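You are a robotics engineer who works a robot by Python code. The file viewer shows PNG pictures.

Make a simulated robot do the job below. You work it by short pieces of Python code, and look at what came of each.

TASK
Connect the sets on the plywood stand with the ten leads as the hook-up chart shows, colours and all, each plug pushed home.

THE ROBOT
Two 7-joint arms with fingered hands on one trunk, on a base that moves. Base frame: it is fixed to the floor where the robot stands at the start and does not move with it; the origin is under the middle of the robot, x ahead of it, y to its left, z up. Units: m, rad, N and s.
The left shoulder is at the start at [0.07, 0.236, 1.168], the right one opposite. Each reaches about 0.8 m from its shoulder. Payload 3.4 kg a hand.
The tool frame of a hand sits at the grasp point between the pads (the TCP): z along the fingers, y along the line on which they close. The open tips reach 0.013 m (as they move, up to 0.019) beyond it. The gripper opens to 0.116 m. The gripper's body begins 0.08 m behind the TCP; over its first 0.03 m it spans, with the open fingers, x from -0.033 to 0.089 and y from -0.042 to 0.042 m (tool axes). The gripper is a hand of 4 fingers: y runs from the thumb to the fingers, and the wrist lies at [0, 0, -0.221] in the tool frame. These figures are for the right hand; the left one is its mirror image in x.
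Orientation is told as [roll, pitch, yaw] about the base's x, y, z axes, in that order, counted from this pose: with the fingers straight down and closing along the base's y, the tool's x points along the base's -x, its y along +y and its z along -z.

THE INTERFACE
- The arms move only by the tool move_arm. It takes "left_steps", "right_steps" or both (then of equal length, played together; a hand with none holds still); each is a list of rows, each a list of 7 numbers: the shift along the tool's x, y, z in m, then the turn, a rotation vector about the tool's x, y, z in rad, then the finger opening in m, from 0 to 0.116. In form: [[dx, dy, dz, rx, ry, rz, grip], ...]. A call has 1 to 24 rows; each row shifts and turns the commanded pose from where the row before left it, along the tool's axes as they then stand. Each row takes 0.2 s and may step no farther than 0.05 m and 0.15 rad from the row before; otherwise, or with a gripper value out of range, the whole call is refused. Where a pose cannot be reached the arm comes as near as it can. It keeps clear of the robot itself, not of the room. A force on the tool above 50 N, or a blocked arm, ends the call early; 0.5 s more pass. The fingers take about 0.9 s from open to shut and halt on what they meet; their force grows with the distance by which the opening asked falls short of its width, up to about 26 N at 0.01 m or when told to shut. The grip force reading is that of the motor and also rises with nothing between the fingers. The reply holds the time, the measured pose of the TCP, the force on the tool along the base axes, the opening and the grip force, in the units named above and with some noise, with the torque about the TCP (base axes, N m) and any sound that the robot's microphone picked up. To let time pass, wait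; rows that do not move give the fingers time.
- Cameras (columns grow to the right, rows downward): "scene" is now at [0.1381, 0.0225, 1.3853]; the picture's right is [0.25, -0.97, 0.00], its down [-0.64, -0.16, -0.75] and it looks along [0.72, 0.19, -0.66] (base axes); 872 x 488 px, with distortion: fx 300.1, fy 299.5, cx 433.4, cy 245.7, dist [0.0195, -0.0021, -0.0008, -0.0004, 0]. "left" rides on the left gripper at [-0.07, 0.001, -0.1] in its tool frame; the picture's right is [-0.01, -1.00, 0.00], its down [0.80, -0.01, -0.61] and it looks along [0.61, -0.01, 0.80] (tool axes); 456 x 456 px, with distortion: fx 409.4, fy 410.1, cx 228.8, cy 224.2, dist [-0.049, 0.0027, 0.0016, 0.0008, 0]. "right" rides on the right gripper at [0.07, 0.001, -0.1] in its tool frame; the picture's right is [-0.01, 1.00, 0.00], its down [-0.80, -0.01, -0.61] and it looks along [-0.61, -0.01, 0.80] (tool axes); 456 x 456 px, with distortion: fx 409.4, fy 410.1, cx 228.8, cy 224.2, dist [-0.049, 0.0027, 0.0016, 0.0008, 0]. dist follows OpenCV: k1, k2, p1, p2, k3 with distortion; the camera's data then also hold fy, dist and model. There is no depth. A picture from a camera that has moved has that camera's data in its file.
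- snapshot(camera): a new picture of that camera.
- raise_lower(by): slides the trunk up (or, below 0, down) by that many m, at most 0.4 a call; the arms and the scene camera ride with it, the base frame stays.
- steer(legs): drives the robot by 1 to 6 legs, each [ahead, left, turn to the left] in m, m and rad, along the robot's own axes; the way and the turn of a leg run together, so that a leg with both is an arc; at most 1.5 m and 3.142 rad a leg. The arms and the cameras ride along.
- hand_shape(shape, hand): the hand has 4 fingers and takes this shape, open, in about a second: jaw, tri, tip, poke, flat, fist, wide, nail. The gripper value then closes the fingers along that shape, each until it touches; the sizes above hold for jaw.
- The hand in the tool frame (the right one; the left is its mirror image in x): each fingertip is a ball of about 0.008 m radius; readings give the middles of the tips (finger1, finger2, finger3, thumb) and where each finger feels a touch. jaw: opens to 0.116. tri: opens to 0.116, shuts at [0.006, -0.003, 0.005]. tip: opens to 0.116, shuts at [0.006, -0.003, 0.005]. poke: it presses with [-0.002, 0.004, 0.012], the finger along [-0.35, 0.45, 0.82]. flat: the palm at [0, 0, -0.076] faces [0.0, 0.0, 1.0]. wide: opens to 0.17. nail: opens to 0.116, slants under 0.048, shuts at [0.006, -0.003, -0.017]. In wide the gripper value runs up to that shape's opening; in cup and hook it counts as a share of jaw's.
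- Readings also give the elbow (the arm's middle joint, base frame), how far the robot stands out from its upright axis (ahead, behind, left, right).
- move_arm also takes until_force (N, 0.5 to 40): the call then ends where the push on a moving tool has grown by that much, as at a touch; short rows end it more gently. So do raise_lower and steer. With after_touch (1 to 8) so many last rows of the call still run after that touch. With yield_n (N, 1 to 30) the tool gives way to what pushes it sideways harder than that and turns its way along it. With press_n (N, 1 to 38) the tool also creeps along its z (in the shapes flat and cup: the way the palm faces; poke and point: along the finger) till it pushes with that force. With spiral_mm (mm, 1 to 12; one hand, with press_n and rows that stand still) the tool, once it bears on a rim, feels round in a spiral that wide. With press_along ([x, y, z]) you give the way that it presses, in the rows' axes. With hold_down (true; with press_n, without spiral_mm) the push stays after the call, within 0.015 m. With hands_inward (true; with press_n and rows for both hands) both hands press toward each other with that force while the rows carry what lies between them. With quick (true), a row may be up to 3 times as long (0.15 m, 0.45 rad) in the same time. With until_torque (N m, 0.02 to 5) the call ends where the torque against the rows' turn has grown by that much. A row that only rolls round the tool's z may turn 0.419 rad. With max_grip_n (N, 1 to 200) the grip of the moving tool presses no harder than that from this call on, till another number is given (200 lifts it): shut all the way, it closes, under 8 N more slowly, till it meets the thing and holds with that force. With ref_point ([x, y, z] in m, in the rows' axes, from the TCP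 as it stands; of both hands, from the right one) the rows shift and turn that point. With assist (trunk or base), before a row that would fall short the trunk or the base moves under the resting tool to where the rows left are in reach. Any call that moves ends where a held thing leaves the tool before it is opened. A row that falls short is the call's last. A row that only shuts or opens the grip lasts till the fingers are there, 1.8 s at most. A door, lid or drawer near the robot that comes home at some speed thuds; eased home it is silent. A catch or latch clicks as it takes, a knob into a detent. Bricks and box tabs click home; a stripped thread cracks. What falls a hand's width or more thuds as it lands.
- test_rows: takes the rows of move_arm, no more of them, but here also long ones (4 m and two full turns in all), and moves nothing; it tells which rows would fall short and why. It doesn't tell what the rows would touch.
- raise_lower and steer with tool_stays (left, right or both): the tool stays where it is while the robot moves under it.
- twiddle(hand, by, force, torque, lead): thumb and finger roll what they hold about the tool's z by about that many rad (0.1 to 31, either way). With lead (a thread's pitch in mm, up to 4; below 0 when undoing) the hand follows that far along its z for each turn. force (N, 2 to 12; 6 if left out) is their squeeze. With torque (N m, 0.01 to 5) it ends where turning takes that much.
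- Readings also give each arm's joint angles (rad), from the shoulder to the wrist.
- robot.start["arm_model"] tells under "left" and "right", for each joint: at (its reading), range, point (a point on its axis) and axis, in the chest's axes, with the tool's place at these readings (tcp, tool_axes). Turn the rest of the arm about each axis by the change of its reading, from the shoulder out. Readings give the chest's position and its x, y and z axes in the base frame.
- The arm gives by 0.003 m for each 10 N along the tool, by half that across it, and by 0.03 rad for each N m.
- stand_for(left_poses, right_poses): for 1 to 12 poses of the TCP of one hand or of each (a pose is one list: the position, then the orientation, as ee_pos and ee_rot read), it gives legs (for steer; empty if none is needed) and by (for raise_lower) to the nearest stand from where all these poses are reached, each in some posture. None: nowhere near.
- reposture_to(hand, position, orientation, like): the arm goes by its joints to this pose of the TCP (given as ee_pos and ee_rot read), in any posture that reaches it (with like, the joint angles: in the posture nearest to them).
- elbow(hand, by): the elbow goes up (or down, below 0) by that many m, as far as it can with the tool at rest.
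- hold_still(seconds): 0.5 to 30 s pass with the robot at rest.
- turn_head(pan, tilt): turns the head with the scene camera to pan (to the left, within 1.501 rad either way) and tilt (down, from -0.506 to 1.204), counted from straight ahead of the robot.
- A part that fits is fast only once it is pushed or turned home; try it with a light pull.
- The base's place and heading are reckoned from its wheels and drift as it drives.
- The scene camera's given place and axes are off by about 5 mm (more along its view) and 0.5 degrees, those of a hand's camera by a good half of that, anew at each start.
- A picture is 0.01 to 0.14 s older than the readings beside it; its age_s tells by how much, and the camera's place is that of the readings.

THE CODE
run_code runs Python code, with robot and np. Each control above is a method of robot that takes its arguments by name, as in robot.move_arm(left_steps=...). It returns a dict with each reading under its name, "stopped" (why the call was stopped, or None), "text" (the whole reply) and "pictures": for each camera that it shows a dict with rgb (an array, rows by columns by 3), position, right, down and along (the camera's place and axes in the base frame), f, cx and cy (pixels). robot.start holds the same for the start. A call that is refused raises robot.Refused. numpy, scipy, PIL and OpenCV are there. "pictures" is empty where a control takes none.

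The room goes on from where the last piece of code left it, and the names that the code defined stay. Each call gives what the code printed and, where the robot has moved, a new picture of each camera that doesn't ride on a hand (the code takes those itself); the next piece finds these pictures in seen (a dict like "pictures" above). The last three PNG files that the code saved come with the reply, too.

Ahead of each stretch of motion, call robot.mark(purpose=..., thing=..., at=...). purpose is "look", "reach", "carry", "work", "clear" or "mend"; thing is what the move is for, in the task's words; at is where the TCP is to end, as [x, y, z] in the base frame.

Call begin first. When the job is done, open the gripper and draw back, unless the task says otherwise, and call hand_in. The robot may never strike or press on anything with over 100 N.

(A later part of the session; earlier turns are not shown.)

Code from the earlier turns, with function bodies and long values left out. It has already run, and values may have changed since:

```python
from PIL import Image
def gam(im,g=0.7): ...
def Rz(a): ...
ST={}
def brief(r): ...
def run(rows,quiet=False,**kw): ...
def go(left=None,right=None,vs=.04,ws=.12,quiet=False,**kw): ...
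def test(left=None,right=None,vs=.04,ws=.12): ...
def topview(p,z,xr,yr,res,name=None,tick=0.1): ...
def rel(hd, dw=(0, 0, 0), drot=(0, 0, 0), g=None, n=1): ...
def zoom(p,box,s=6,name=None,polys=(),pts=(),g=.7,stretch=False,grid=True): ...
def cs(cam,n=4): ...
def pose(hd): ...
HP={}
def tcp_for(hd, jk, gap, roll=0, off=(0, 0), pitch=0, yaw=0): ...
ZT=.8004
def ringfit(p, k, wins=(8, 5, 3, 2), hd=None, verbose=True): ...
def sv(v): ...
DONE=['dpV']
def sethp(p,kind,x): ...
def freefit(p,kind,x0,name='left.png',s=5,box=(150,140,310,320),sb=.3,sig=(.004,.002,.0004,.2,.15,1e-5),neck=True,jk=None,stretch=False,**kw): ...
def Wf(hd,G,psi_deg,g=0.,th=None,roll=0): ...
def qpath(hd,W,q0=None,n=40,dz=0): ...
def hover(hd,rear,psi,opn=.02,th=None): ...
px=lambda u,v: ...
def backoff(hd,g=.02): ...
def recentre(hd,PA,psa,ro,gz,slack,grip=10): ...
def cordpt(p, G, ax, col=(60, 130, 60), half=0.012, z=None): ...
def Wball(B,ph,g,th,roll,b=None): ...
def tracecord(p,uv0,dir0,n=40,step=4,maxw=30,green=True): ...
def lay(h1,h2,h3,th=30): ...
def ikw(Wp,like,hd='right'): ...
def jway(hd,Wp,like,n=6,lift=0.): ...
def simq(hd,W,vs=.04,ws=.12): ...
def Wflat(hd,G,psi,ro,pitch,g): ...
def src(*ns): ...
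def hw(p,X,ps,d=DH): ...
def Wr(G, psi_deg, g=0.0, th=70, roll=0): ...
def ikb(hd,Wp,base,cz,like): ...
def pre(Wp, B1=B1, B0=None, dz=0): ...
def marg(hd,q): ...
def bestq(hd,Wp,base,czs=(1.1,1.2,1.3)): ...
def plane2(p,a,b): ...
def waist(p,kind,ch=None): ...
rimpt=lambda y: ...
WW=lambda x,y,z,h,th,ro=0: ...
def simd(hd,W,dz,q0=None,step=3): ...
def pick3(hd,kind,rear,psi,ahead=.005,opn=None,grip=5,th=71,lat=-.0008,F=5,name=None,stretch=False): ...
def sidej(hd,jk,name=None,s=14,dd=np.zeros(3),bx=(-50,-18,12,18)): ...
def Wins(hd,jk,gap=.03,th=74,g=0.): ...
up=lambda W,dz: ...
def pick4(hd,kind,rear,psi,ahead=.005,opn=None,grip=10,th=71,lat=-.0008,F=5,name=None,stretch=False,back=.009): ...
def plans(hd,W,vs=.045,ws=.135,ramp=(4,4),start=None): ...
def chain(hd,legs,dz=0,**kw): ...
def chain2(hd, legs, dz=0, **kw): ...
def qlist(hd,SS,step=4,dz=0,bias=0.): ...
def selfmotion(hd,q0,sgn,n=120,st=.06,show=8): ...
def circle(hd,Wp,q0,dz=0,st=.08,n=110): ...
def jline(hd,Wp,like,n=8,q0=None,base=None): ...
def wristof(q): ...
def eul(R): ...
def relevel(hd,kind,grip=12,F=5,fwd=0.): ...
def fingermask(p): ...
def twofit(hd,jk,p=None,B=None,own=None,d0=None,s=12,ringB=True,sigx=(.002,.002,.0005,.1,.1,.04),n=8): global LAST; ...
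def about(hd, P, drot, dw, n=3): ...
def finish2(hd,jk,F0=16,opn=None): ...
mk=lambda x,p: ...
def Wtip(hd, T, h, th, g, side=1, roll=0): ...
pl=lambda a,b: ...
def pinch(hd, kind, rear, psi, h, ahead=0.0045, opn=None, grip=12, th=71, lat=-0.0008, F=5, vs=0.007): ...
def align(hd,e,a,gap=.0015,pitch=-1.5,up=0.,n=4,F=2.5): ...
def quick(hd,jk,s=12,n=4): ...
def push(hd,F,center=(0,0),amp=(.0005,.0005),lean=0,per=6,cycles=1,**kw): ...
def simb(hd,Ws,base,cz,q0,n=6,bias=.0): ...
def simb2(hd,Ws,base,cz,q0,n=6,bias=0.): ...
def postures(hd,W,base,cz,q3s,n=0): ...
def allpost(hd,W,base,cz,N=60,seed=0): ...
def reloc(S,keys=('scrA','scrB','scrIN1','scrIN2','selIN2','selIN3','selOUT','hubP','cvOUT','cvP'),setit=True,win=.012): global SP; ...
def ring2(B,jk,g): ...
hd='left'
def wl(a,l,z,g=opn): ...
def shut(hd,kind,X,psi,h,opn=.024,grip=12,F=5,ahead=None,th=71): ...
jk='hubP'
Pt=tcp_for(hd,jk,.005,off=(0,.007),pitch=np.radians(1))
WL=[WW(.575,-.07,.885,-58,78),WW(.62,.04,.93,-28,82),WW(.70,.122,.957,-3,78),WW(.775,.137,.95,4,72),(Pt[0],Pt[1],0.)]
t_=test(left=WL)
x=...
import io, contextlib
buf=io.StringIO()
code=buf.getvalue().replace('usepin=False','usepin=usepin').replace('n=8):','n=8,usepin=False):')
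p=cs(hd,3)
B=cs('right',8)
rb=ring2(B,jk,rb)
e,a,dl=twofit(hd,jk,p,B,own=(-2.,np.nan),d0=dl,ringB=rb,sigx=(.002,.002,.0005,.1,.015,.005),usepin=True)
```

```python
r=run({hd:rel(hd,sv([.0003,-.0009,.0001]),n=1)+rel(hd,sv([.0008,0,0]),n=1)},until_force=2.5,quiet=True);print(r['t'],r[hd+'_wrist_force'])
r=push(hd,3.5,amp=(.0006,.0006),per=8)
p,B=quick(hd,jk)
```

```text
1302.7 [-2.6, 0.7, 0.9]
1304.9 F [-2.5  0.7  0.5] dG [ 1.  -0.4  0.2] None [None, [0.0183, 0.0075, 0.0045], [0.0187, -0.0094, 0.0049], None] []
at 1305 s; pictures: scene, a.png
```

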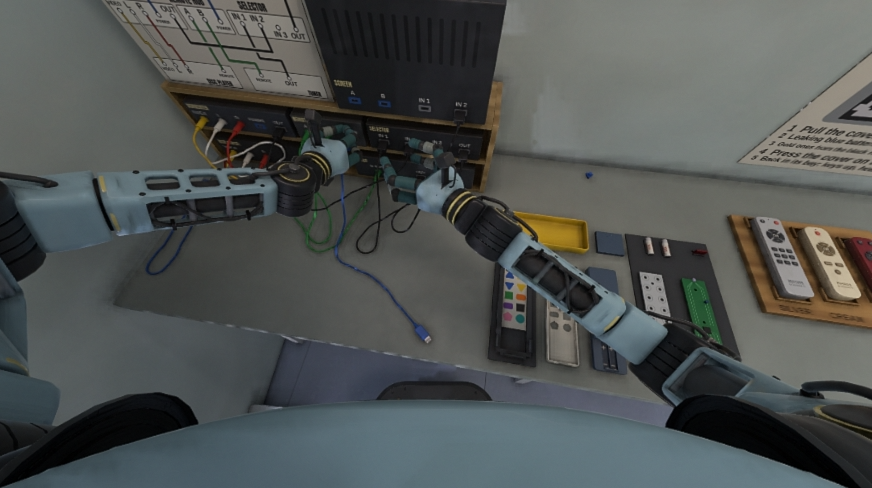

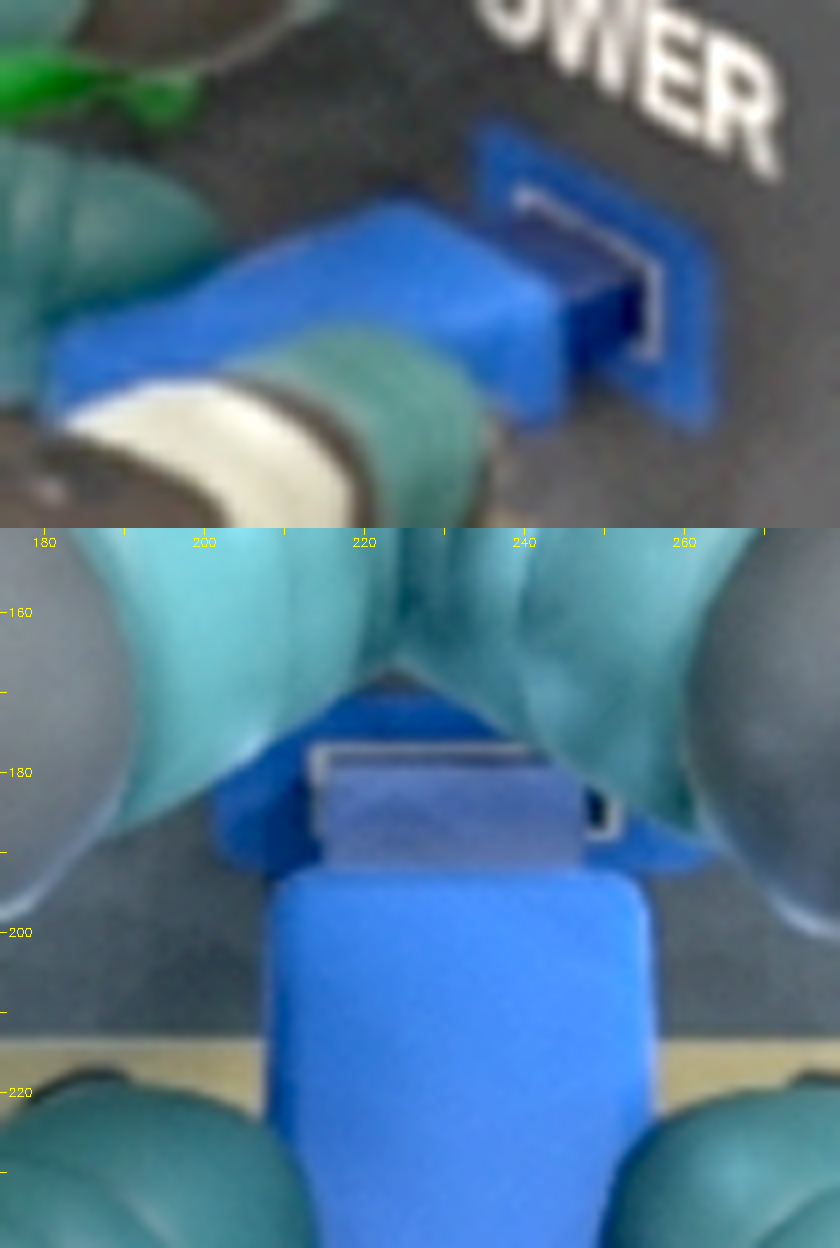

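```python
r=push(hd,8,center=(-.0004,0),lean=3)
p,B=quick(hd,jk)
```

```text
1306.5 F [-7.4  0.2 -0.6] dG [ 1.3 -1.3 -1.4] None [None, [0.0188, 0.0076, 0.0052], [0.0188, -0.009, 0.0055], None] []
at 1307 s; pictures: scene, a.png
```

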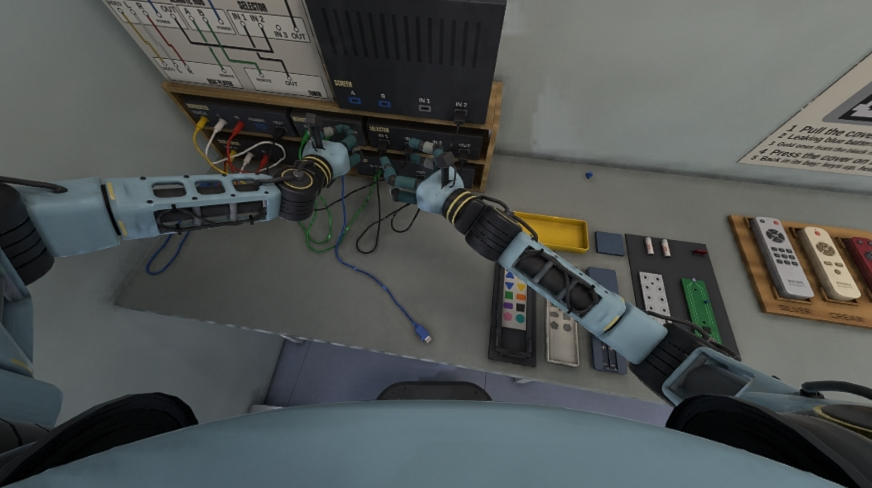

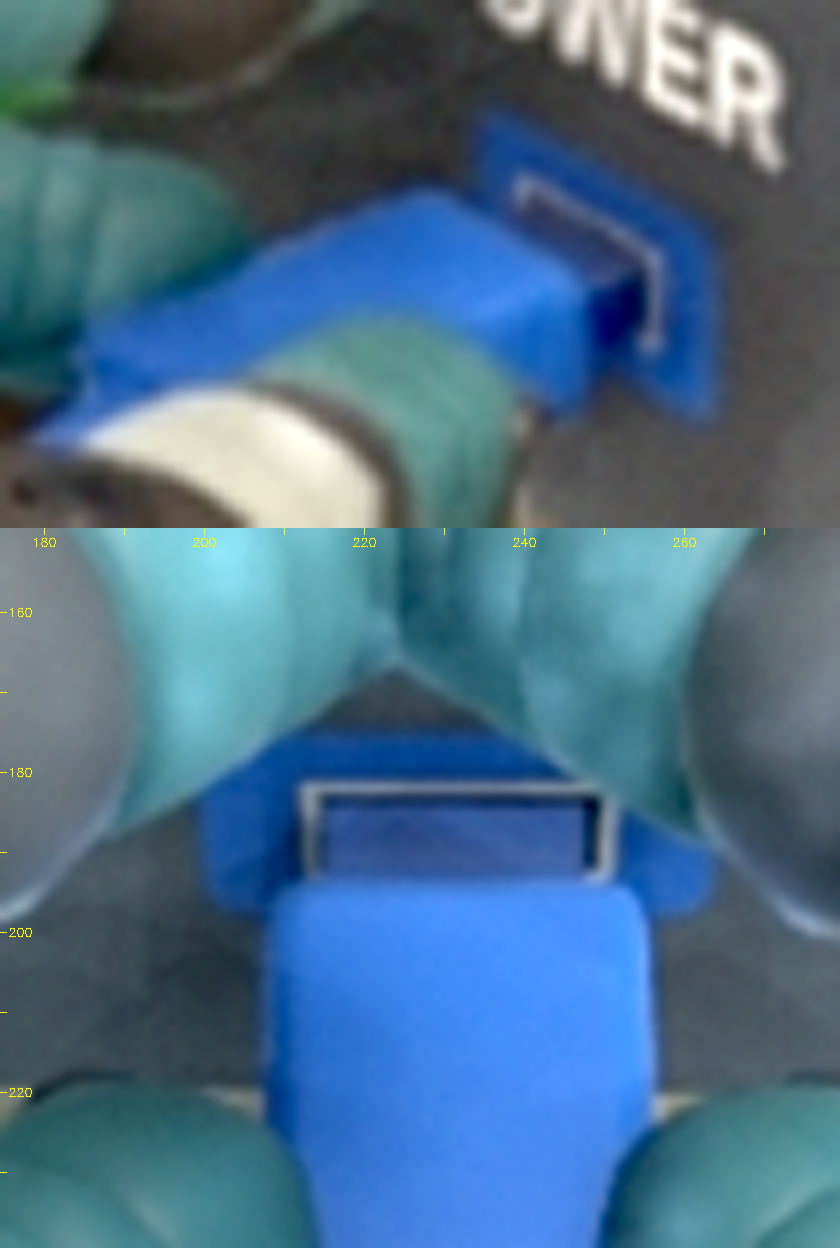

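```python
r=push(hd,11,lean=8,center=(0,-.0002))
if not r.get('heard'): r=push(hd,17,lean=3,max_grip_n=200)
p,B=quick(hd,jk)
```

```text
1308.1 F [-10.7   0.7  -1.4] dG [2.7 1.4 0.6] None [None, [0.0195, 0.0083, 0.0036], [0.0191, -0.009, 0.0047], None] []
1309.8 F [-14.6   0.1  -0.5] dG [ 5.4 -1.2  0.6] snap [None, [0.0201, 0.0076, 0.0047], [0.0191, -0.0091, 0.0036], None] []
at 1310 s; pictures: scene, a.png
```

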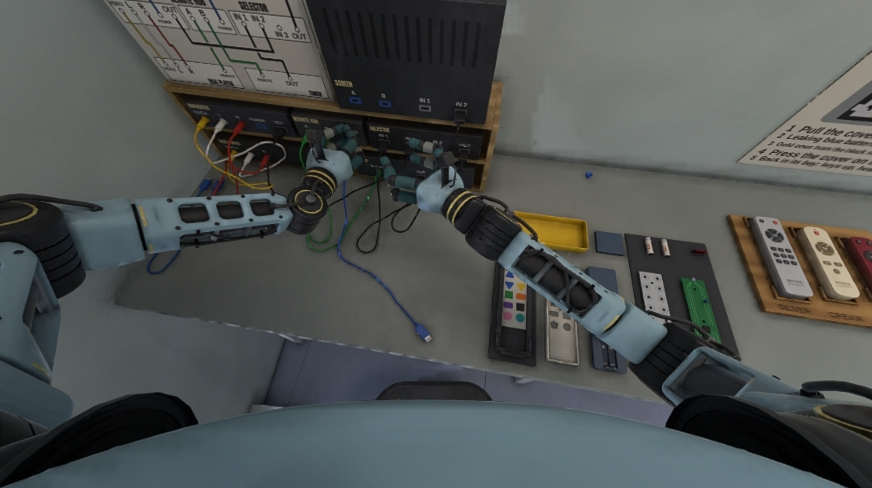

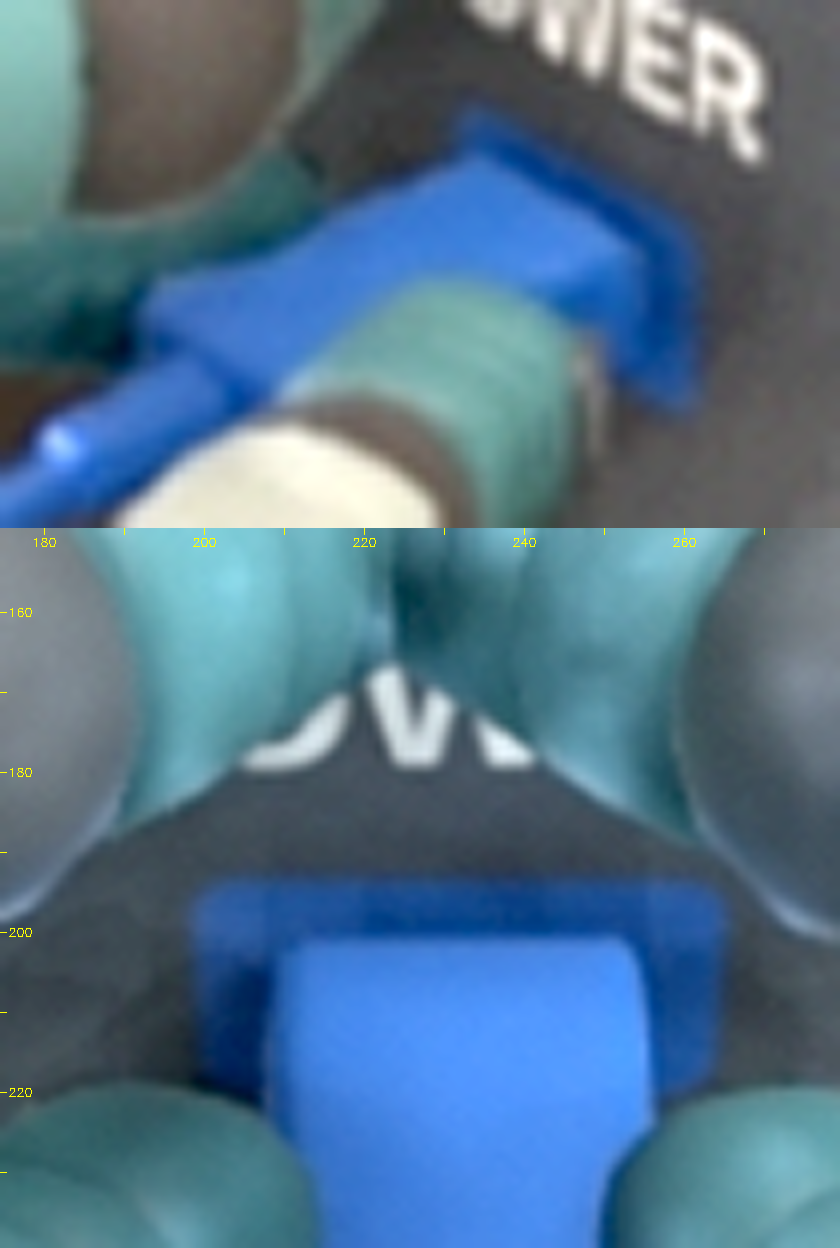

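```python
p=finish2(hd,jk,16);DONE.append(jk);HP.pop(hd);brief(ST)
S=cs('scene',6);topview(S,ZT,(.40,.80),(-.27,.25),.0005,'a.png',tick=.05)
zoom(S,(400,310,445,355),16,'s.png',stretch=True)
```

```text
pull (in,left,up) N [ 0.3 -0.5 -1.7] None
pull (in,left,up) N [ 4.   0.3 -1.9] None
None 1313.6
t=1313.6 stopped=None
 l p=[0.821, 0.1422, 0.9569] e=[0.064, -1.464, 0.01] F=[-0.1, 0.3, -0.3] gap=0.0248 gf=0.0 elb=[0.3912, 0.2705, 1.1452] q=[1.23, 0.85, -1.9, 1.69, -0.7, -0.87, -2.52]
 r p=[0.7435, -0.0154, 1.0046] e=[-0.012, 1.531, -2.152] F=[0.6, 0.4, -0.1] gap=0.0493 gf=0.1 elb=[0.4933, -0.4789, 0.982] q=[0.34, 0.42, -0.88, 1.88, -0.17, -0.29, 2.26]
  >> left_mean force: [1.19, 0.11, -0.41] | right_mean force: [-0.18, 0.24, 0.14] | left joints allow a turn about the tool's z of: [0.873, -6.283]
at 1314 s; pictures: scene, left.png, a.png, s.png
```

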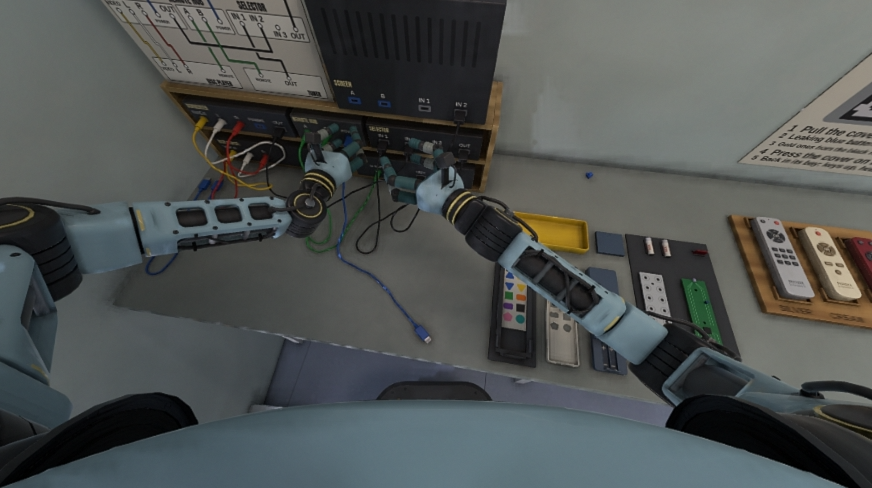

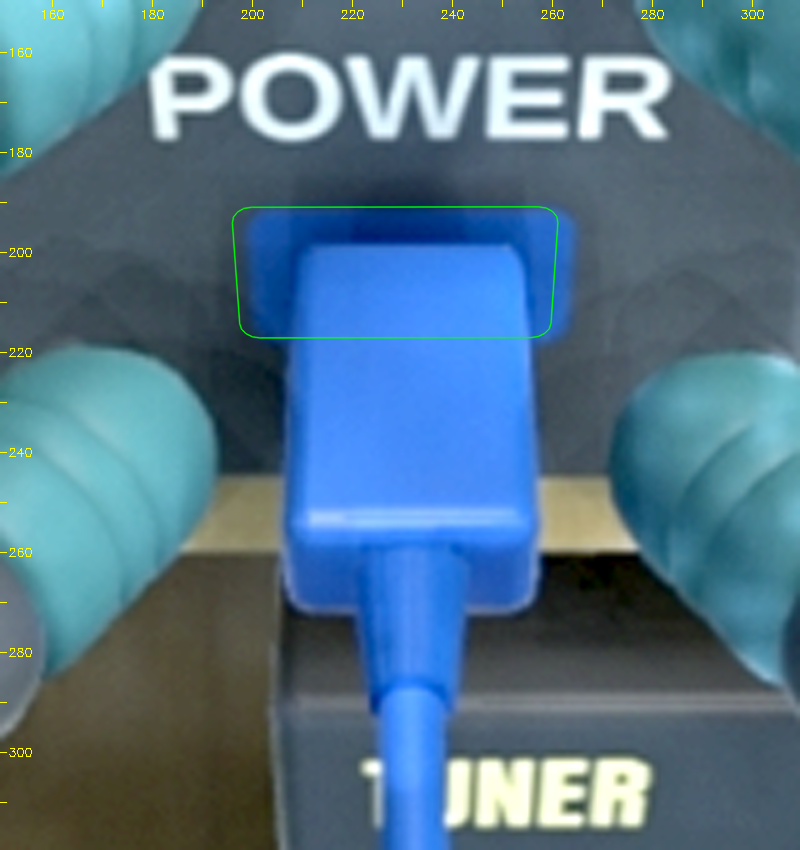

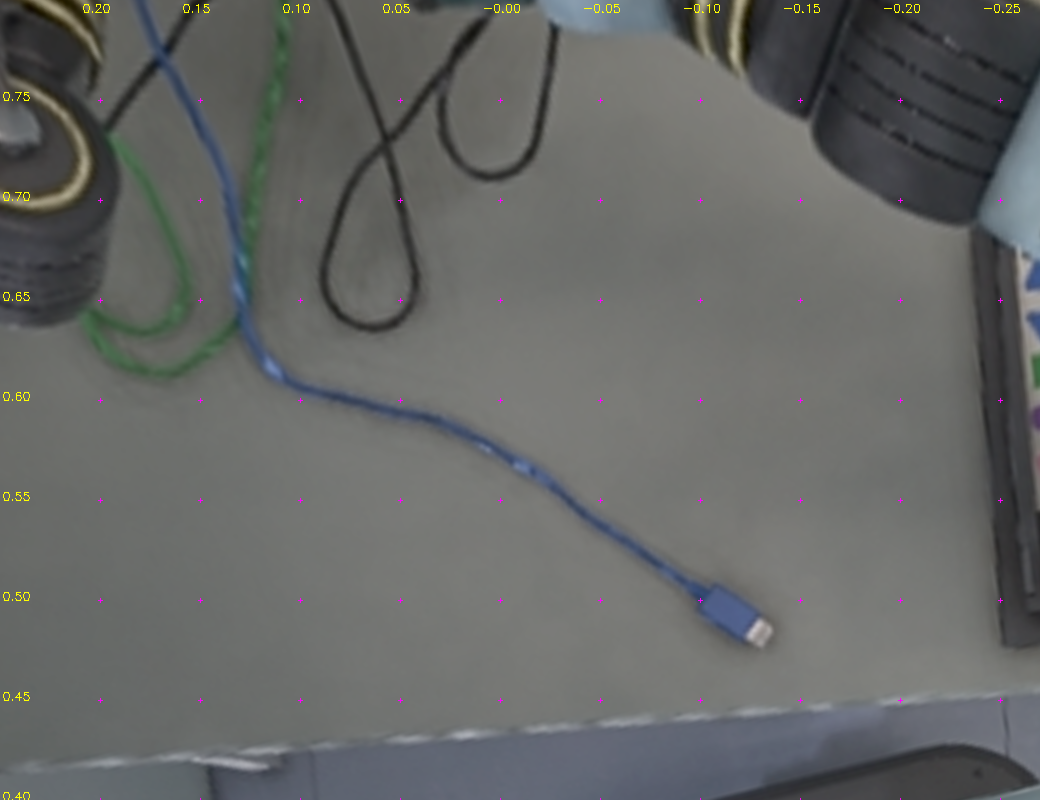

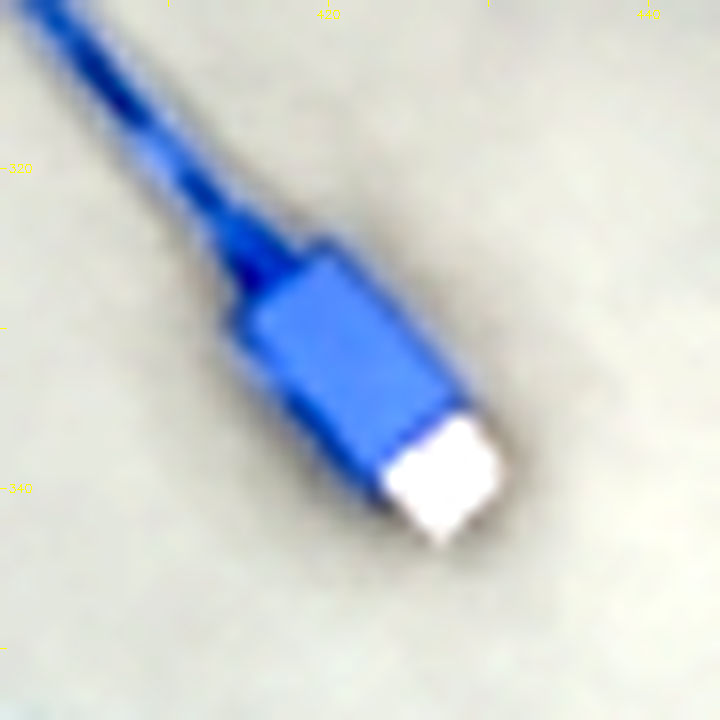

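```python
o,R=pose('left');o2,R2=pose('right')
rr=np.array([.500,-.104,ZT+.0046]);psi=np.radians(-125)
HB=up(hover('left',rr+Rz(psi)@[-.005,0,0],np.radians(-122),.024),.006)
WL=[(o+sv([-.03,0,.008]),R,.025),Wf('left',[.735,.12,.98],-10,.025,82),Wf('left',[.64,.03,.96],-52,.024,78),Wf('left',[.55,-.05,.90],-100,.024,74),HB]
SIDE7=Wf('right',[.80,-.165,1.065],78,.05,93)
WR=[(o2+[-.005,-.008,.005],R2,.05),Wf('right',[.725,-.06,1.02],60,.05,89),Wf('right',[.735,-.125,1.065],66,.05,91),Wf('right',[.775,-.165,1.07],74,.05,92),SIDE7]
t_=test(left=WL,right=WR);qpath('left',WL);qpath('right',WR)
WL2=WL+[Wf('left',[.498,-.108,.809],-124,.02,71),Wf('left',[.52,-.085,.86],-110,0,76),Wf('left',[.60,-.02,.94],-62,0,82),Wf('left',[.70,.03,1.02],-12,0,80),Wins('left','scrB',.035,66),Wins('left','scrB',.022,84)]
t_=test(left=WL2,right=WR+[WR[-1]]*6);qpath('left',WL2)
```

```text
21 rows: left hand would fall short: row 17, 18, 20 (row 17: joint 3, 5 at its end (1 is at the shoulder); short by 0.018 m and 0.105 rad; another posture of the arm reaches the last pose; with assist the robot looks for a place from which the rows are in reach)
left fingertips at the last pose, as now bent (base frame): [[0.515, -0.112, 0.873], [0.522, -0.102, 0.837], [0.487, -0.08, 0.837], [0.481, -0.091, 0.873]]
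right fingertips at the last pose, as now bent (base frame): [[0.831, -0.174, 1.102], [0.832, -0.172, 1.064], [0.767, -0.159, 1.064], [0.767, -0.16, 1.102]]
[0.82 0.14 0.96] [ 1.23  0.84 -1.9   1.67 -0.69 -0.86 -2.52] 0.0001 [0.39 0.27 1.14]
[0.72 0.12 1.  ] [ 1.32  1.26 -1.95  2.09 -0.98 -0.56 -2.43] 0.0001 [0.29 0.32 1.18]
[0.66 0.06 0.99] [ 1.39  1.35 -2.04  2.08 -2.22 -0.35 -1.35] 0.0000 [0.27 0.32 1.19]
[0.61 0.01 0.97] [ 1.64  1.19 -2.33  1.95 -2.85 -0.64 -0.82] 0.0000 [0.31 0.31 1.21]
[ 0.56 -0.04  0.93] [ 1.72  0.81 -2.55  1.76 -2.86 -0.96 -0.9 ] 0.0000 [0.41 0.28 1.23]
[ 0.51 -0.09  0.87] [ 1.5   0.35 -2.57  1.45 -2.86 -1.15 -1.02] 0.0317 [0.49 0.19 1.18]
[ 0.51 -0.09  0.86] [ 1.47  0.3  -2.57  1.4  -2.86 -1.17 -1.03] 0.0388 [0.49 0.17 1.17]
[ 0.74 -0.01  1.  ] [ 0.35  0.42 -0.88  1.87 -0.17 -0.29  2.26] 0.0000 [ 0.49 -0.47  0.98]
[ 0.73 -0.12  1.08] [ 0.43  0.96 -0.83  2.19  0.13 -0.1   2.38] 0.0000 [ 0.51 -0.6   1.07]
[ 0.8  -0.17  1.08] [ 0.94  1.09 -1.26  1.76  0.14  0.51  2.64] 0.0001 [ 0.55 -0.6   1.14]
44 rows: left hand would fall short: row 9, 10, 11, 12, 13 (row 9: joint 3, 5 at its end (1 is at the shoulder); short by 0.005 m and 0.035 rad; another posture of the arm reaches the last pose; with assist the robot looks for a place from which the rows are in reach)
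left fingertips at the last pose, as now bent (base frame): [[0.832, 0.072, 1.073], [0.827, 0.072, 1.036], [0.83, 0.03, 1.036], [0.835, 0.032, 1.074]]
right fingertips at the last pose, as now bent (base frame): [[0.831, -0.174, 1.102], [0.832, -0.172, 1.064], [0.767, -0.159, 1.064], [0.767, -0.16, 1.102]]
[0.82 0.14 0.96] [ 1.23  0.84 -1.9   1.67 -0.69 -0.86 -2.52] 0.0001 [0.39 0.27 1.14]
[0.72 0.11 1.  ] [ 1.32  1.27 -1.95  2.09 -0.99 -0.55 -2.42] 0.0001 [0.29 0.32 1.18]
[0.66 0.05 0.99] [ 1.41  1.35 -2.06  2.08 -2.27 -0.36 -1.3 ] 0.0001 [0.27 0.32 1.19]
[0.61 0.   0.97] [ 1.64  1.17 -2.35  1.94 -2.86 -0.67 -0.81] 0.0000 [0.32 0.31 1.21]
[ 0.56 -0.04  0.93] [ 1.71  0.77 -2.56  1.74 -2.86 -0.98 -0.91] 0.0000 [0.41 0.27 1.23]
[ 0.51 -0.09  0.86] [ 1.47  0.3  -2.57  1.41 -2.86 -1.17 -1.03] 0.0381 [0.49 0.17 1.17]
[ 0.53 -0.08  0.89] [ 1.58  0.59 -2.57  1.64 -2.83 -1.05 -1.03] 0.0000 [0.45 0.24 1.2 ]
[ 0.57 -0.04  0.94] [ 1.65  0.95 -2.54  1.89 -2.64 -0.82 -1.11] 0.0000 [0.37 0.29 1.21]
[ 0.62 -0.01  0.98] [ 1.55  1.26 -2.31  2.15 -2.22 -0.47 -1.43] 0.0001 [0.29 0.32 1.2 ]
[0.67 0.02 1.03] [ 1.39  1.29 -2.02  2.37 -0.81 -0.57 -2.69] 0.0000 [0.29 0.32 1.19]
[0.8  0.05 1.05] [ 1.65  0.81 -1.95  2.04  0.12 -0.93 -3.  ] 0.0000 [0.41 0.27 1.23]
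[0.83 0.05 1.05] [ 1.53  0.69 -1.98  1.9  -0.27 -1.08 -2.74] 0.0000 [0.44 0.25 1.2 ]
at 1314 s; pictures: scene
```

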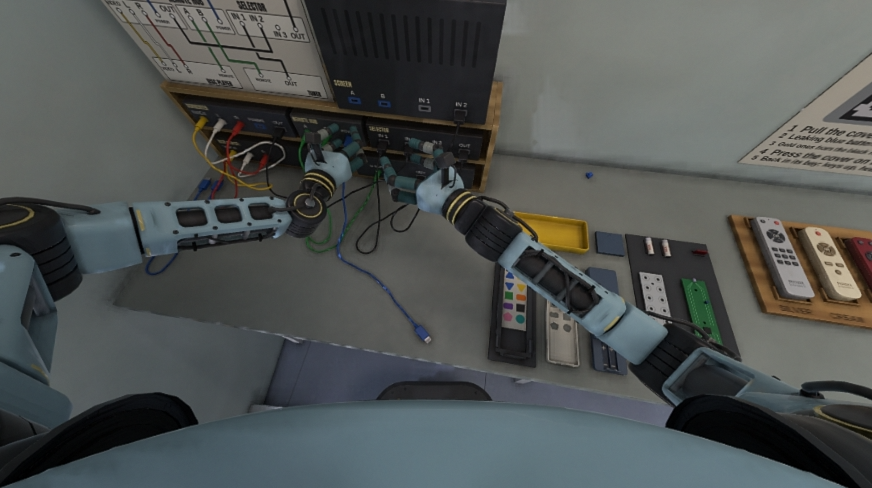

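```python
base=np.array(ST['robot x, y, heading']);print(ST['chest position'])
Wx=[(o,R,.025)]+WL+[Wf('left',[.498,-.108,.809],-118,.02,71),Wf('left',[.498,-.108,.809],-125,.02,71)]
for cz in (1.15,1.26,1.30,1.34,1.37):
    print(cz);simb('left',Wx,base,cz,ST['left_joint angles'])
```

```text
[0.2477, -0.1987, 1.2198]
1.15
[0.79 0.14 0.95] [ 1.38  1.02 -1.88  1.98 -0.49 -0.88 -2.73] 0.000 elb [0.36 0.3  1.11]
[0.74 0.12 0.98] [ 1.47  1.33 -1.9   2.21 -0.55 -0.54 -2.75] 0.000 elb [0.28 0.32 1.13]
[0.64 0.03 0.96] [ 1.93  1.39 -2.4   2.17 -2.86 -0.39 -0.61] 0.000 elb [0.26 0.32 1.15]
[ 0.55 -0.05  0.9 ] [ 1.87  0.74 -2.57  1.82 -2.86 -1.03 -0.81] 0.016 elb [0.42 0.26 1.19]
[ 0.51 -0.09  0.84] [ 1.7   0.36 -2.57  1.62 -2.86 -1.15 -0.94] 0.033 elb [0.49 0.19 1.16]
[ 0.5  -0.11  0.81] [ 1.64  0.38 -2.57  1.67 -2.86 -1.01 -0.98] 0.031 elb [0.49 0.19 1.15]
[ 0.5  -0.11  0.81] [ 1.64  0.28 -2.57  1.58 -2.86 -1.11 -0.97] 0.035 elb [0.5  0.17 1.14]
1.26
[0.79 0.14 0.95] [ 1.15  0.85 -1.92  1.69 -0.78 -0.93 -2.46] 0.000 elb [0.38 0.27 1.17]
[0.74 0.12 0.98] [ 1.24  1.15 -1.98  1.97 -1.01 -0.69 -2.37] 0.000 elb [0.32 0.31 1.21]
[0.64 0.03 0.96] [ 1.48  1.18 -2.28  1.92 -2.44 -0.55 -1.19] 0.000 elb [0.31 0.31 1.23]
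[ 0.55 -0.05  0.9 ] [ 1.55  0.63 -2.54  1.57 -2.86 -1.04 -0.99] 0.000 elb [0.44 0.25 1.23]
[ 0.51 -0.09  0.84] [ 1.33  0.26 -2.57  1.22 -2.86 -1.21 -1.07] 0.037 elb [0.49 0.16 1.17]
[ 0.5  -0.11  0.81] [ 1.28  0.27 -2.57  1.26 -2.86 -1.1  -1.1 ] 0.034 elb [0.48 0.16 1.16]
[ 0.5  -0.11  0.81] [ 1.25  0.19 -2.57  1.14 -2.86 -1.2  -1.1 ] 0.045 elb [0.49 0.14 1.15]
1.3
[0.79 0.14 0.95] [ 1.07  0.78 -1.93  1.55 -0.87 -0.95 -2.37] 0.000 elb [0.39 0.26 1.19]
[0.74 0.12 0.98] [ 1.17  1.06 -2.01  1.85 -1.12 -0.75 -2.27] 0.000 elb [0.33 0.3  1.23]
[0.64 0.03 0.96] [ 1.41  1.07 -2.33  1.8  -2.31 -0.65 -1.33] 0.000 elb [0.34 0.3  1.26]
[ 0.55 -0.05  0.9 ] [ 1.43  0.55 -2.55  1.42 -2.81 -1.09 -1.06] 0.000 elb [0.45 0.23 1.24]
[ 0.51 -0.09  0.84] [ 1.18  0.21 -2.57  1.02 -2.86 -1.28 -1.11] 0.036 elb [0.48 0.14 1.18]
[ 0.5  -0.11  0.81] [ 1.14  0.21 -2.57  1.04 -2.86 -1.17 -1.13] 0.033 elb [0.47 0.14 1.17]
[ 0.5  -0.11  0.81] [ 1.09  0.14 -2.57  0.91 -2.86 -1.28 -1.13] 0.046 elb [0.47 0.12 1.15]
1.34
[0.79 0.14 0.95] [ 0.98  0.69 -1.93  1.38 -0.95 -0.95 -2.26] 0.000 elb [0.4  0.24 1.21]
[0.74 0.12 0.98] [ 1.09  0.97 -2.03  1.71 -1.2  -0.81 -2.17] 0.000 elb [0.35 0.29 1.25]
[0.64 0.03 0.96] [ 1.32  0.95 -2.36  1.66 -2.21 -0.76 -1.41] 0.000 elb [0.36 0.29 1.28]
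[ 0.55 -0.05  0.9 ] [ 1.3   0.46 -2.56  1.24 -2.75 -1.15 -1.12] 0.000 elb [0.46 0.21 1.25]
[ 0.51 -0.09  0.84] [ 1.    0.13 -2.57  0.72 -2.86 -1.39 -1.12] 0.034 elb [0.46 0.12 1.17]
[ 0.5  -0.11  0.81] [ 0.96  0.12 -2.57  0.74 -2.86 -1.28 -1.13] 0.031 elb [0.45 0.11 1.17]
[ 0.5  -0.11  0.81] [ 0.89  0.06 -2.57  0.55 -2.86 -1.42 -1.13] 0.046 elb [0.45 0.09 1.15]
1.37
[0.79 0.14 0.95] [ 0.92  0.61 -1.93  1.24 -1.01 -0.96 -2.18] 0.000 elb [0.4  0.22 1.22]
[0.74 0.12 0.98] [ 1.04  0.89 -2.04  1.59 -1.25 -0.85 -2.1 ] 0.000 elb [0.36 0.28 1.26]
[0.64 0.03 0.96] [ 1.26  0.86 -2.39  1.54 -2.15 -0.84 -1.45] 0.000 elb [0.38 0.28 1.29]
[ 0.55 -0.05  0.9 ] [ 1.2   0.4  -2.57  1.08 -2.72 -1.2  -1.14] 0.000 elb [0.46 0.19 1.25]
[ 0.51 -0.09  0.84] [ 0.67 -0.05 -2.57  0.03 -2.86 -1.69 -1.07] 0.032 elb [0.41 0.05 1.14]
[ 0.5  -0.11  0.81] [ 0.77  0.02 -2.57  0.37 -2.86 -1.43 -1.11] 0.030 elb [0.42 0.08 1.16]
[ 0.5  -0.11  0.81] [ 0.92  0.1  -2.57  0.68 -2.86 -1.32 -1.18] 0.051 elb [0.45 0.11 1.19]
at 1314 s; pictures: none, as the robot has not moved
```

```python
hh=-100;g=.022
T0=[.548,-.064,ZT+.03];T1=[.545,-.066,ZT+.009];T2=[.508,-.055,ZT+.0085]
A0=Wtip('left',T0,hh+4,72,g);A1=Wtip('left',T1,hh,71,g);A2=Wtip('left',T2,hh,71,g)
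WL=[(o+sv([-.03,0,.008]),R,.025),Wf('left',[.735,.12,.98],-10,.025,82),Wf('left',[.64,.04,.96],-48,.024,78),Wf('left',[.555,-.035,.89],-84,g,74),A0]
t_=test(left=WL,right=WR)
for hx in (-100,-105,-110):
    WL2=WL+[A1,A2,Wf('left',[.492,-.106,.809],hx,.02,71),Wf('left',[.52,-.085,.86],-92,0,76),Wf('left',[.60,-.02,.94],-55,0,82),Wf('left',[.70,.03,1.02],-12,0,80),Wins('left','scrB',.035,66),Wins('left','scrB',.022,84)]
    t_=test(left=WL2,right=WR+[WR[-1]]*8)
```

```text
17 rows: every row is in reach
left fingertips at the last pose, as now bent (base frame): [[0.546, -0.074, 0.867], [0.548, -0.062, 0.831], [0.506, -0.057, 0.831], [0.506, -0.07, 0.867]]
right fingertips at the last pose, as now bent (base frame): [[0.831, -0.174, 1.102], [0.832, -0.172, 1.064], [0.767, -0.159, 1.064], [0.767, -0.16, 1.102]]
39 rows: left hand would fall short: row 11 (row 11: joint 3, 5 at its end (1 is at the shoulder); short by 0.026 m and 0.052 rad; another posture of the arm reaches the last pose; with assist the robot looks for a place from which the rows are in reach)
left fingertips at the last pose, as now bent (base frame): [[0.832, 0.072, 1.073], [0.827, 0.072, 1.036], [0.831, 0.03, 1.036], [0.835, 0.032, 1.074]]
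right fingertips at the last pose, as now bent (base frame): [[0.831, -0.174, 1.102], [0.832, -0.172, 1.064], [0.767, -0.159, 1.064], [0.767, -0.16, 1.102]]
40 rows: left hand would fall short: row 11 (row 11: joint 3, 5 at its end (1 is at the shoulder); short by 0.028 m and 0.0 rad; another posture of the arm reaches the last pose; with assist the robot looks for a place from which the rows are in reach)
left fingertips at the last pose, as now bent (base frame): [[0.832, 0.072, 1.073], [0.827, 0.072, 1.036], [0.831, 0.03, 1.036], [0.835, 0.032, 1.073]]
right fingertips at the last pose, as now bent (base frame): [[0.831, -0.174, 1.102], [0.832, -0.172, 1.064], [0.767, -0.159, 1.064], [0.767, -0.16, 1.102]]
40 rows: left hand would fall short: row 11 (row 11: joint 3, 5 at its end (1 is at the shoulder); short by 0.028 m and 0.035 rad; another posture of the arm reaches the last pose; with assist the robot looks for a place from which the rows are in reach)
left fingertips at the last pose, as now bent (base frame): [[0.832, 0.072, 1.073], [0.827, 0.072, 1.036], [0.831, 0.031, 1.036], [0.835, 0.032, 1.073]]
right fingertips at the last pose, as now bent (base frame): [[0.831, -0.174, 1.102], [0.832, -0.172, 1.064], [0.767, -0.159, 1.064], [0.767, -0.16, 1.102]]
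at 1314 s; pictures: scene
```

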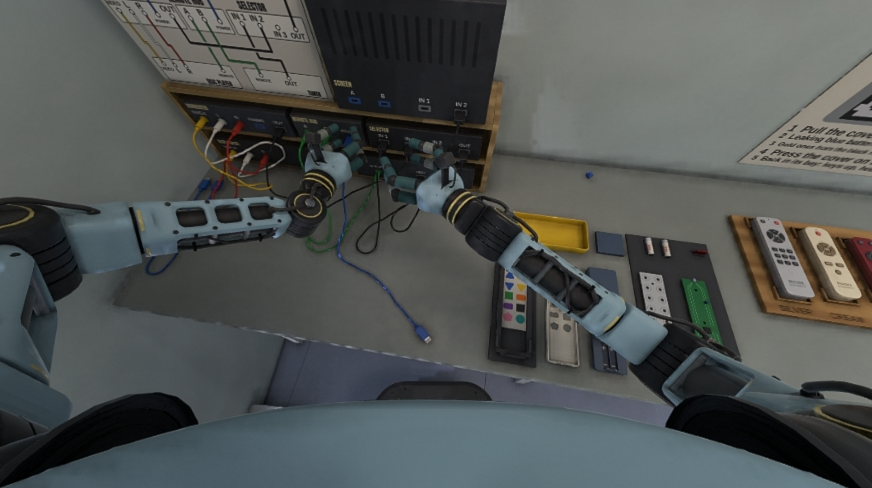

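```python
for hh in (-100,-94):
    A0=Wtip('left',T0,hh+4,72,g);A1=Wtip('left',T1,hh,71,g);A2=Wtip('left',T2,hh,71,g)
    WL=[(o+sv([-.03,0,.008]),R,.025),Wf('left',[.735,.12,.98],-10,.025,82),Wf('left',[.64,.04,.96],-48,.024,78),Wf('left',[.555,-.035,.89],-82,g,74),A0]
    for hx in (-102,-108,-114):
        WL2=WL+[A1,A2,Wf('left',[.492,-.106,.809],hx,.02,71)]
        print(hh,hx,end=' ');t_=test(left=WL2,right=WR+[WR[-1]]*3)
```

```text
-100 -102 20 rows: left hand would fall short: row 18 (row 18: joint 3, 5 at its end (1 is at the shoulder); short by 0.026 m and 0.017 rad; another posture of the arm reaches the last pose; with assist the robot looks for a place from which the rows are in reach)
left fingertips at the last pose, as now bent (base frame): [[0.506, -0.121, 0.845], [0.51, -0.108, 0.81], [0.469, -0.099, 0.81], [0.467, -0.112, 0.845]]
right fingertips at the last pose, as now bent (base frame): [[0.831, -0.174, 1.102], [0.832, -0.172, 1.064], [0.767, -0.159, 1.064], [0.767, -0.16, 1.102]]
-100 -108 20 rows: left hand would fall short: row 18 (row 18: joint 3, 5 at its end (1 is at the shoulder); short by 0.025 m and 0.017 rad; another posture of the arm reaches the last pose; with assist the robot looks for a place from which the rows are in reach)
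left fingertips at the last pose, as now bent (base frame): [[0.504, -0.123, 0.846], [0.51, -0.11, 0.81], [0.47, -0.097, 0.81], [0.466, -0.11, 0.845]]
right fingertips at the last pose, as now bent (base frame): [[0.831, -0.174, 1.102], [0.832, -0.172, 1.064], [0.767, -0.159, 1.064], [0.767, -0.16, 1.102]]
-100 -114 21 rows: left hand would fall short: row 18, 19 (row 18: joint 3, 5 at its end (1 is at the shoulder); short by 0.018 m and 0.035 rad; another posture of the arm reaches the last pose; with assist the robot looks for a place from which the rows are in reach)
left fingertips at the last pose, as now bent (base frame): [[0.502, -0.124, 0.846], [0.509, -0.112, 0.81], [0.471, -0.095, 0.81], [0.466, -0.108, 0.846]]
right fingertips at the last pose, as now bent (base frame): [[0.831, -0.174, 1.102], [0.832, -0.172, 1.064], [0.767, -0.159, 1.064], [0.767, -0.16, 1.102]]
-94 -102 20 rows: every row is in reach
left fingertips at the last pose, as now bent (base frame): [[0.506, -0.121, 0.846], [0.51, -0.108, 0.81], [0.469, -0.099, 0.81], [0.467, -0.112, 0.846]]
right fingertips at the last pose, as now bent (base frame): [[0.831, -0.174, 1.102], [0.832, -0.172, 1.064], [0.767, -0.159, 1.064], [0.767, -0.16, 1.102]]
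-94 -108 20 rows: left hand would fall short: row 18 (row 18: joint 3, 5 at its end (1 is at the shoulder); short by 0.008 m and 0.035 rad; another posture of the arm reaches the last pose; with assist the robot looks for a place from which the rows are in reach)
left fingertips at the last pose, as now bent (base frame): [[0.504, -0.122, 0.845], [0.51, -0.11, 0.81], [0.47, -0.097, 0.81], [0.466, -0.11, 0.845]]
right fingertips at the last pose, as now bent (base frame): [[0.831, -0.174, 1.102], [0.832, -0.172, 1.064], [0.767, -0.159, 1.064], [0.767, -0.16, 1.102]]
-94 -114 21 rows: left hand would fall short: row 18, 19 (row 18: joint 3, 5 at its end (1 is at the shoulder); short by 0.01 m and 0.035 rad; another posture of the arm reaches the last pose; with assist the robot looks for a place from which the rows are in reach)
left fingertips at the last pose, as now bent (base frame): [[0.502, -0.124, 0.846], [0.508, -0.112, 0.81], [0.47, -0.095, 0.81], [0.466, -0.107, 0.846]]
right fingertips at the last pose, as now bent (base frame): [[0.831, -0.174, 1.102], [0.832, -0.172, 1.064], [0.767, -0.159, 1.064], [0.767, -0.16, 1.102]]
at 1314 s; pictures: scene
```

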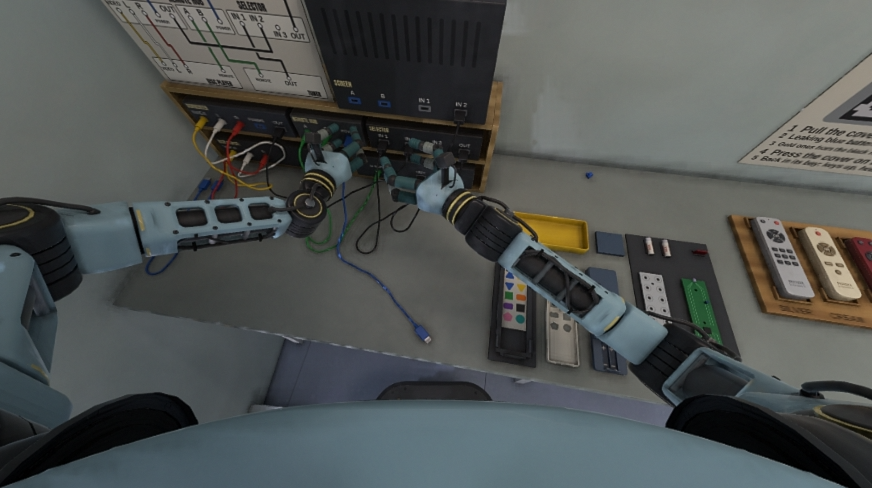

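```python
THING='first blue lead, second plug';jk='scrB';hh=-88
T0=[.549,-.066,ZT+.028];T1=[.546,-.067,ZT+.0088];T2=[.498,-.052,ZT+.0085]
A0=Wtip('left',T0,hh+2,72,g);A1=Wtip('left',T1,hh,71,g);A2=Wtip('left',T2,hh,71,g)
WL=[(o+sv([-.03,0,.008]),R,.025),Wf('left',[.735,.12,.98],-10,.025,82),Wf('left',[.64,.04,.96],-45,.024,78),Wf('left',[.555,-.04,.885],-76,g,74),A0]
t_=test(left=WL+[A1,A2],right=WR+[WR[-1]]*2)
if 'every row' in t_['text']:
    robot.mark(purpose='reach',thing=THING,at=A2[0].tolist())
    r=go(left=WL,right=WR,quiet=True)
    r=go(left=[A1,A2],vs=.011,ws=.06,until_force=5)
    p=cs('left',5);Image.fromarray(gam(p['rgb'].astype(float),.7)).resize((912,912)).save('left.png')
    B=cs('right',4);Image.fromarray(gam(B['rgb'].astype(float),.7)).resize((912,912)).save('right.png')
```

```text
17 rows: every row is in reach
left fingertips at the last pose, as now bent (base frame): [[0.497, -0.063, 0.845], [0.498, -0.05, 0.81], [0.456, -0.051, 0.81], [0.457, -0.064, 0.845]]
right fingertips at the last pose, as now bent (base frame): [[0.831, -0.174, 1.102], [0.832, -0.172, 1.064], [0.767, -0.159, 1.064], [0.767, -0.16, 1.102]]
t=1319.9 stopped=stopped in row 5 (left hand): the force on the tool changed by as much as was asked; the commanded pose now lies on the row's line, as far along as the tool got
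 l p=[0.5274, -0.0683, 0.8266] e=[0.01, -1.243, -1.545] F=[0.2, 1.8, 4.0] gap=0.0222 gf=0.1 elb=[0.3959, 0.2678, 1.1516] q=[1.33, 0.79, -2.4, 1.7, -2.88, -0.74, -1.09]
 r p=[0.7997, -0.1699, 1.082] e=[-3.129, 1.517, 1.374] F=[-0.5, -0.6, -0.1] gap=0.0493 gf=0.1 elb=[0.5445, -0.6051, 1.1298] q=[0.85, 1.08, -1.15, 1.78, 0.06, 0.5, 2.7]
  >> left_touch: [-, [0.0245, 0.0202, 0.0125], [0.024, -0.0203, 0.012], -] | left joints allow a turn about the tool's z of: [1.92, -4.189] | stopped in row 5 (left hand): the force on the tool changed by as much as was asked; the commanded pose now lies on the row's line, as far along as the tool got
at 1320 s; pictures: scene, left.png, right.png
```

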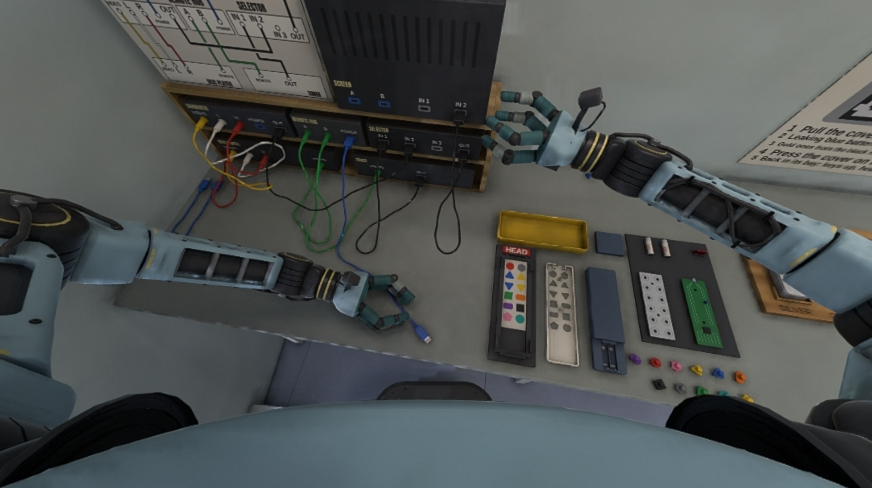

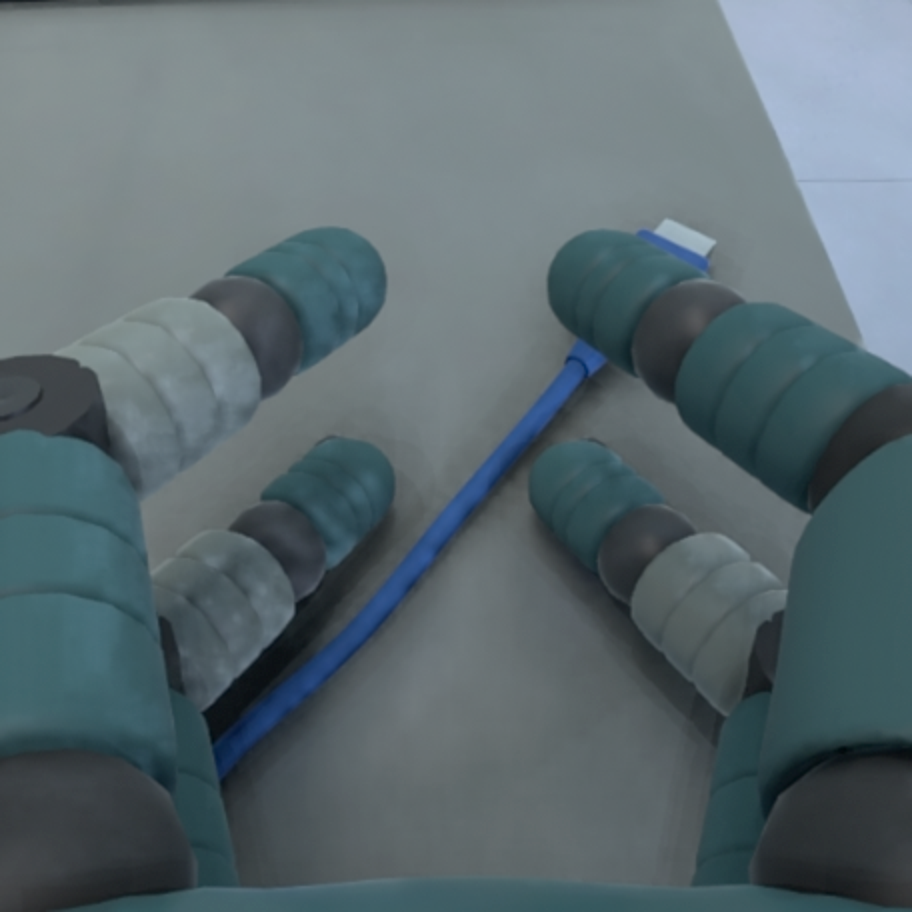

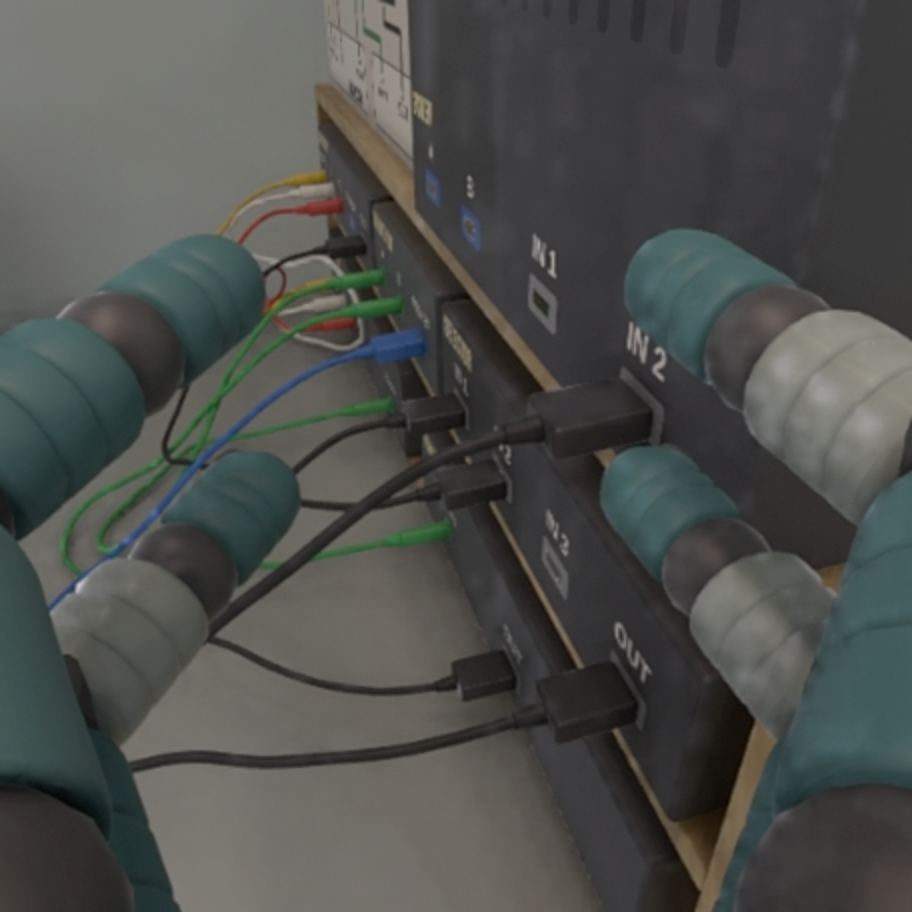

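```python
o,R=pose(hd);A2=Wtip('left',[.498,-.052,ZT+.0098],-86,71,g)
robot.mark(purpose='work',thing='first blue lead, turn its loose plug by the cord',at=A2[0].tolist())
r=go(left=[(o+[-.004,.002,.0022],R,g),A2],vs=.011,ws=.06,until_force=5)
p=cs('left',5);Image.fromarray(gam(p['rgb'].astype(float),.7)).resize((912,912)).save('left.png')
S=cs('scene',4);topview(S,ZT,(.40,.65),(-.2,.15),.0004,'a.png',tick=.05)
```

```text
t=1323.3 stopped=None
 l p=[0.4786, -0.0525, 0.8283] e=[-0.001, -1.232, -1.506] F=[0.5, 0.7, 1.3] gap=0.0213 gf=0.2 elb=[0.371, 0.2863, 1.1579] q=[1.35, 0.93, -2.49, 1.84, -2.88, -0.68, -1.2]
 r p=[0.7998, -0.17, 1.0821] e=[-3.129, 1.517, 1.374] F=[0.1, 0.1, -0.6] gap=0.0493 gf=0.0 elb=[0.5445, -0.6051, 1.1298] q=[0.85, 1.08, -1.15, 1.78, 0.06, 0.5, 2.7]
  >> left joints allow a turn about the tool's z of: [1.745, -4.189]
at 1323 s; pictures: scene, left.png, a.png
```

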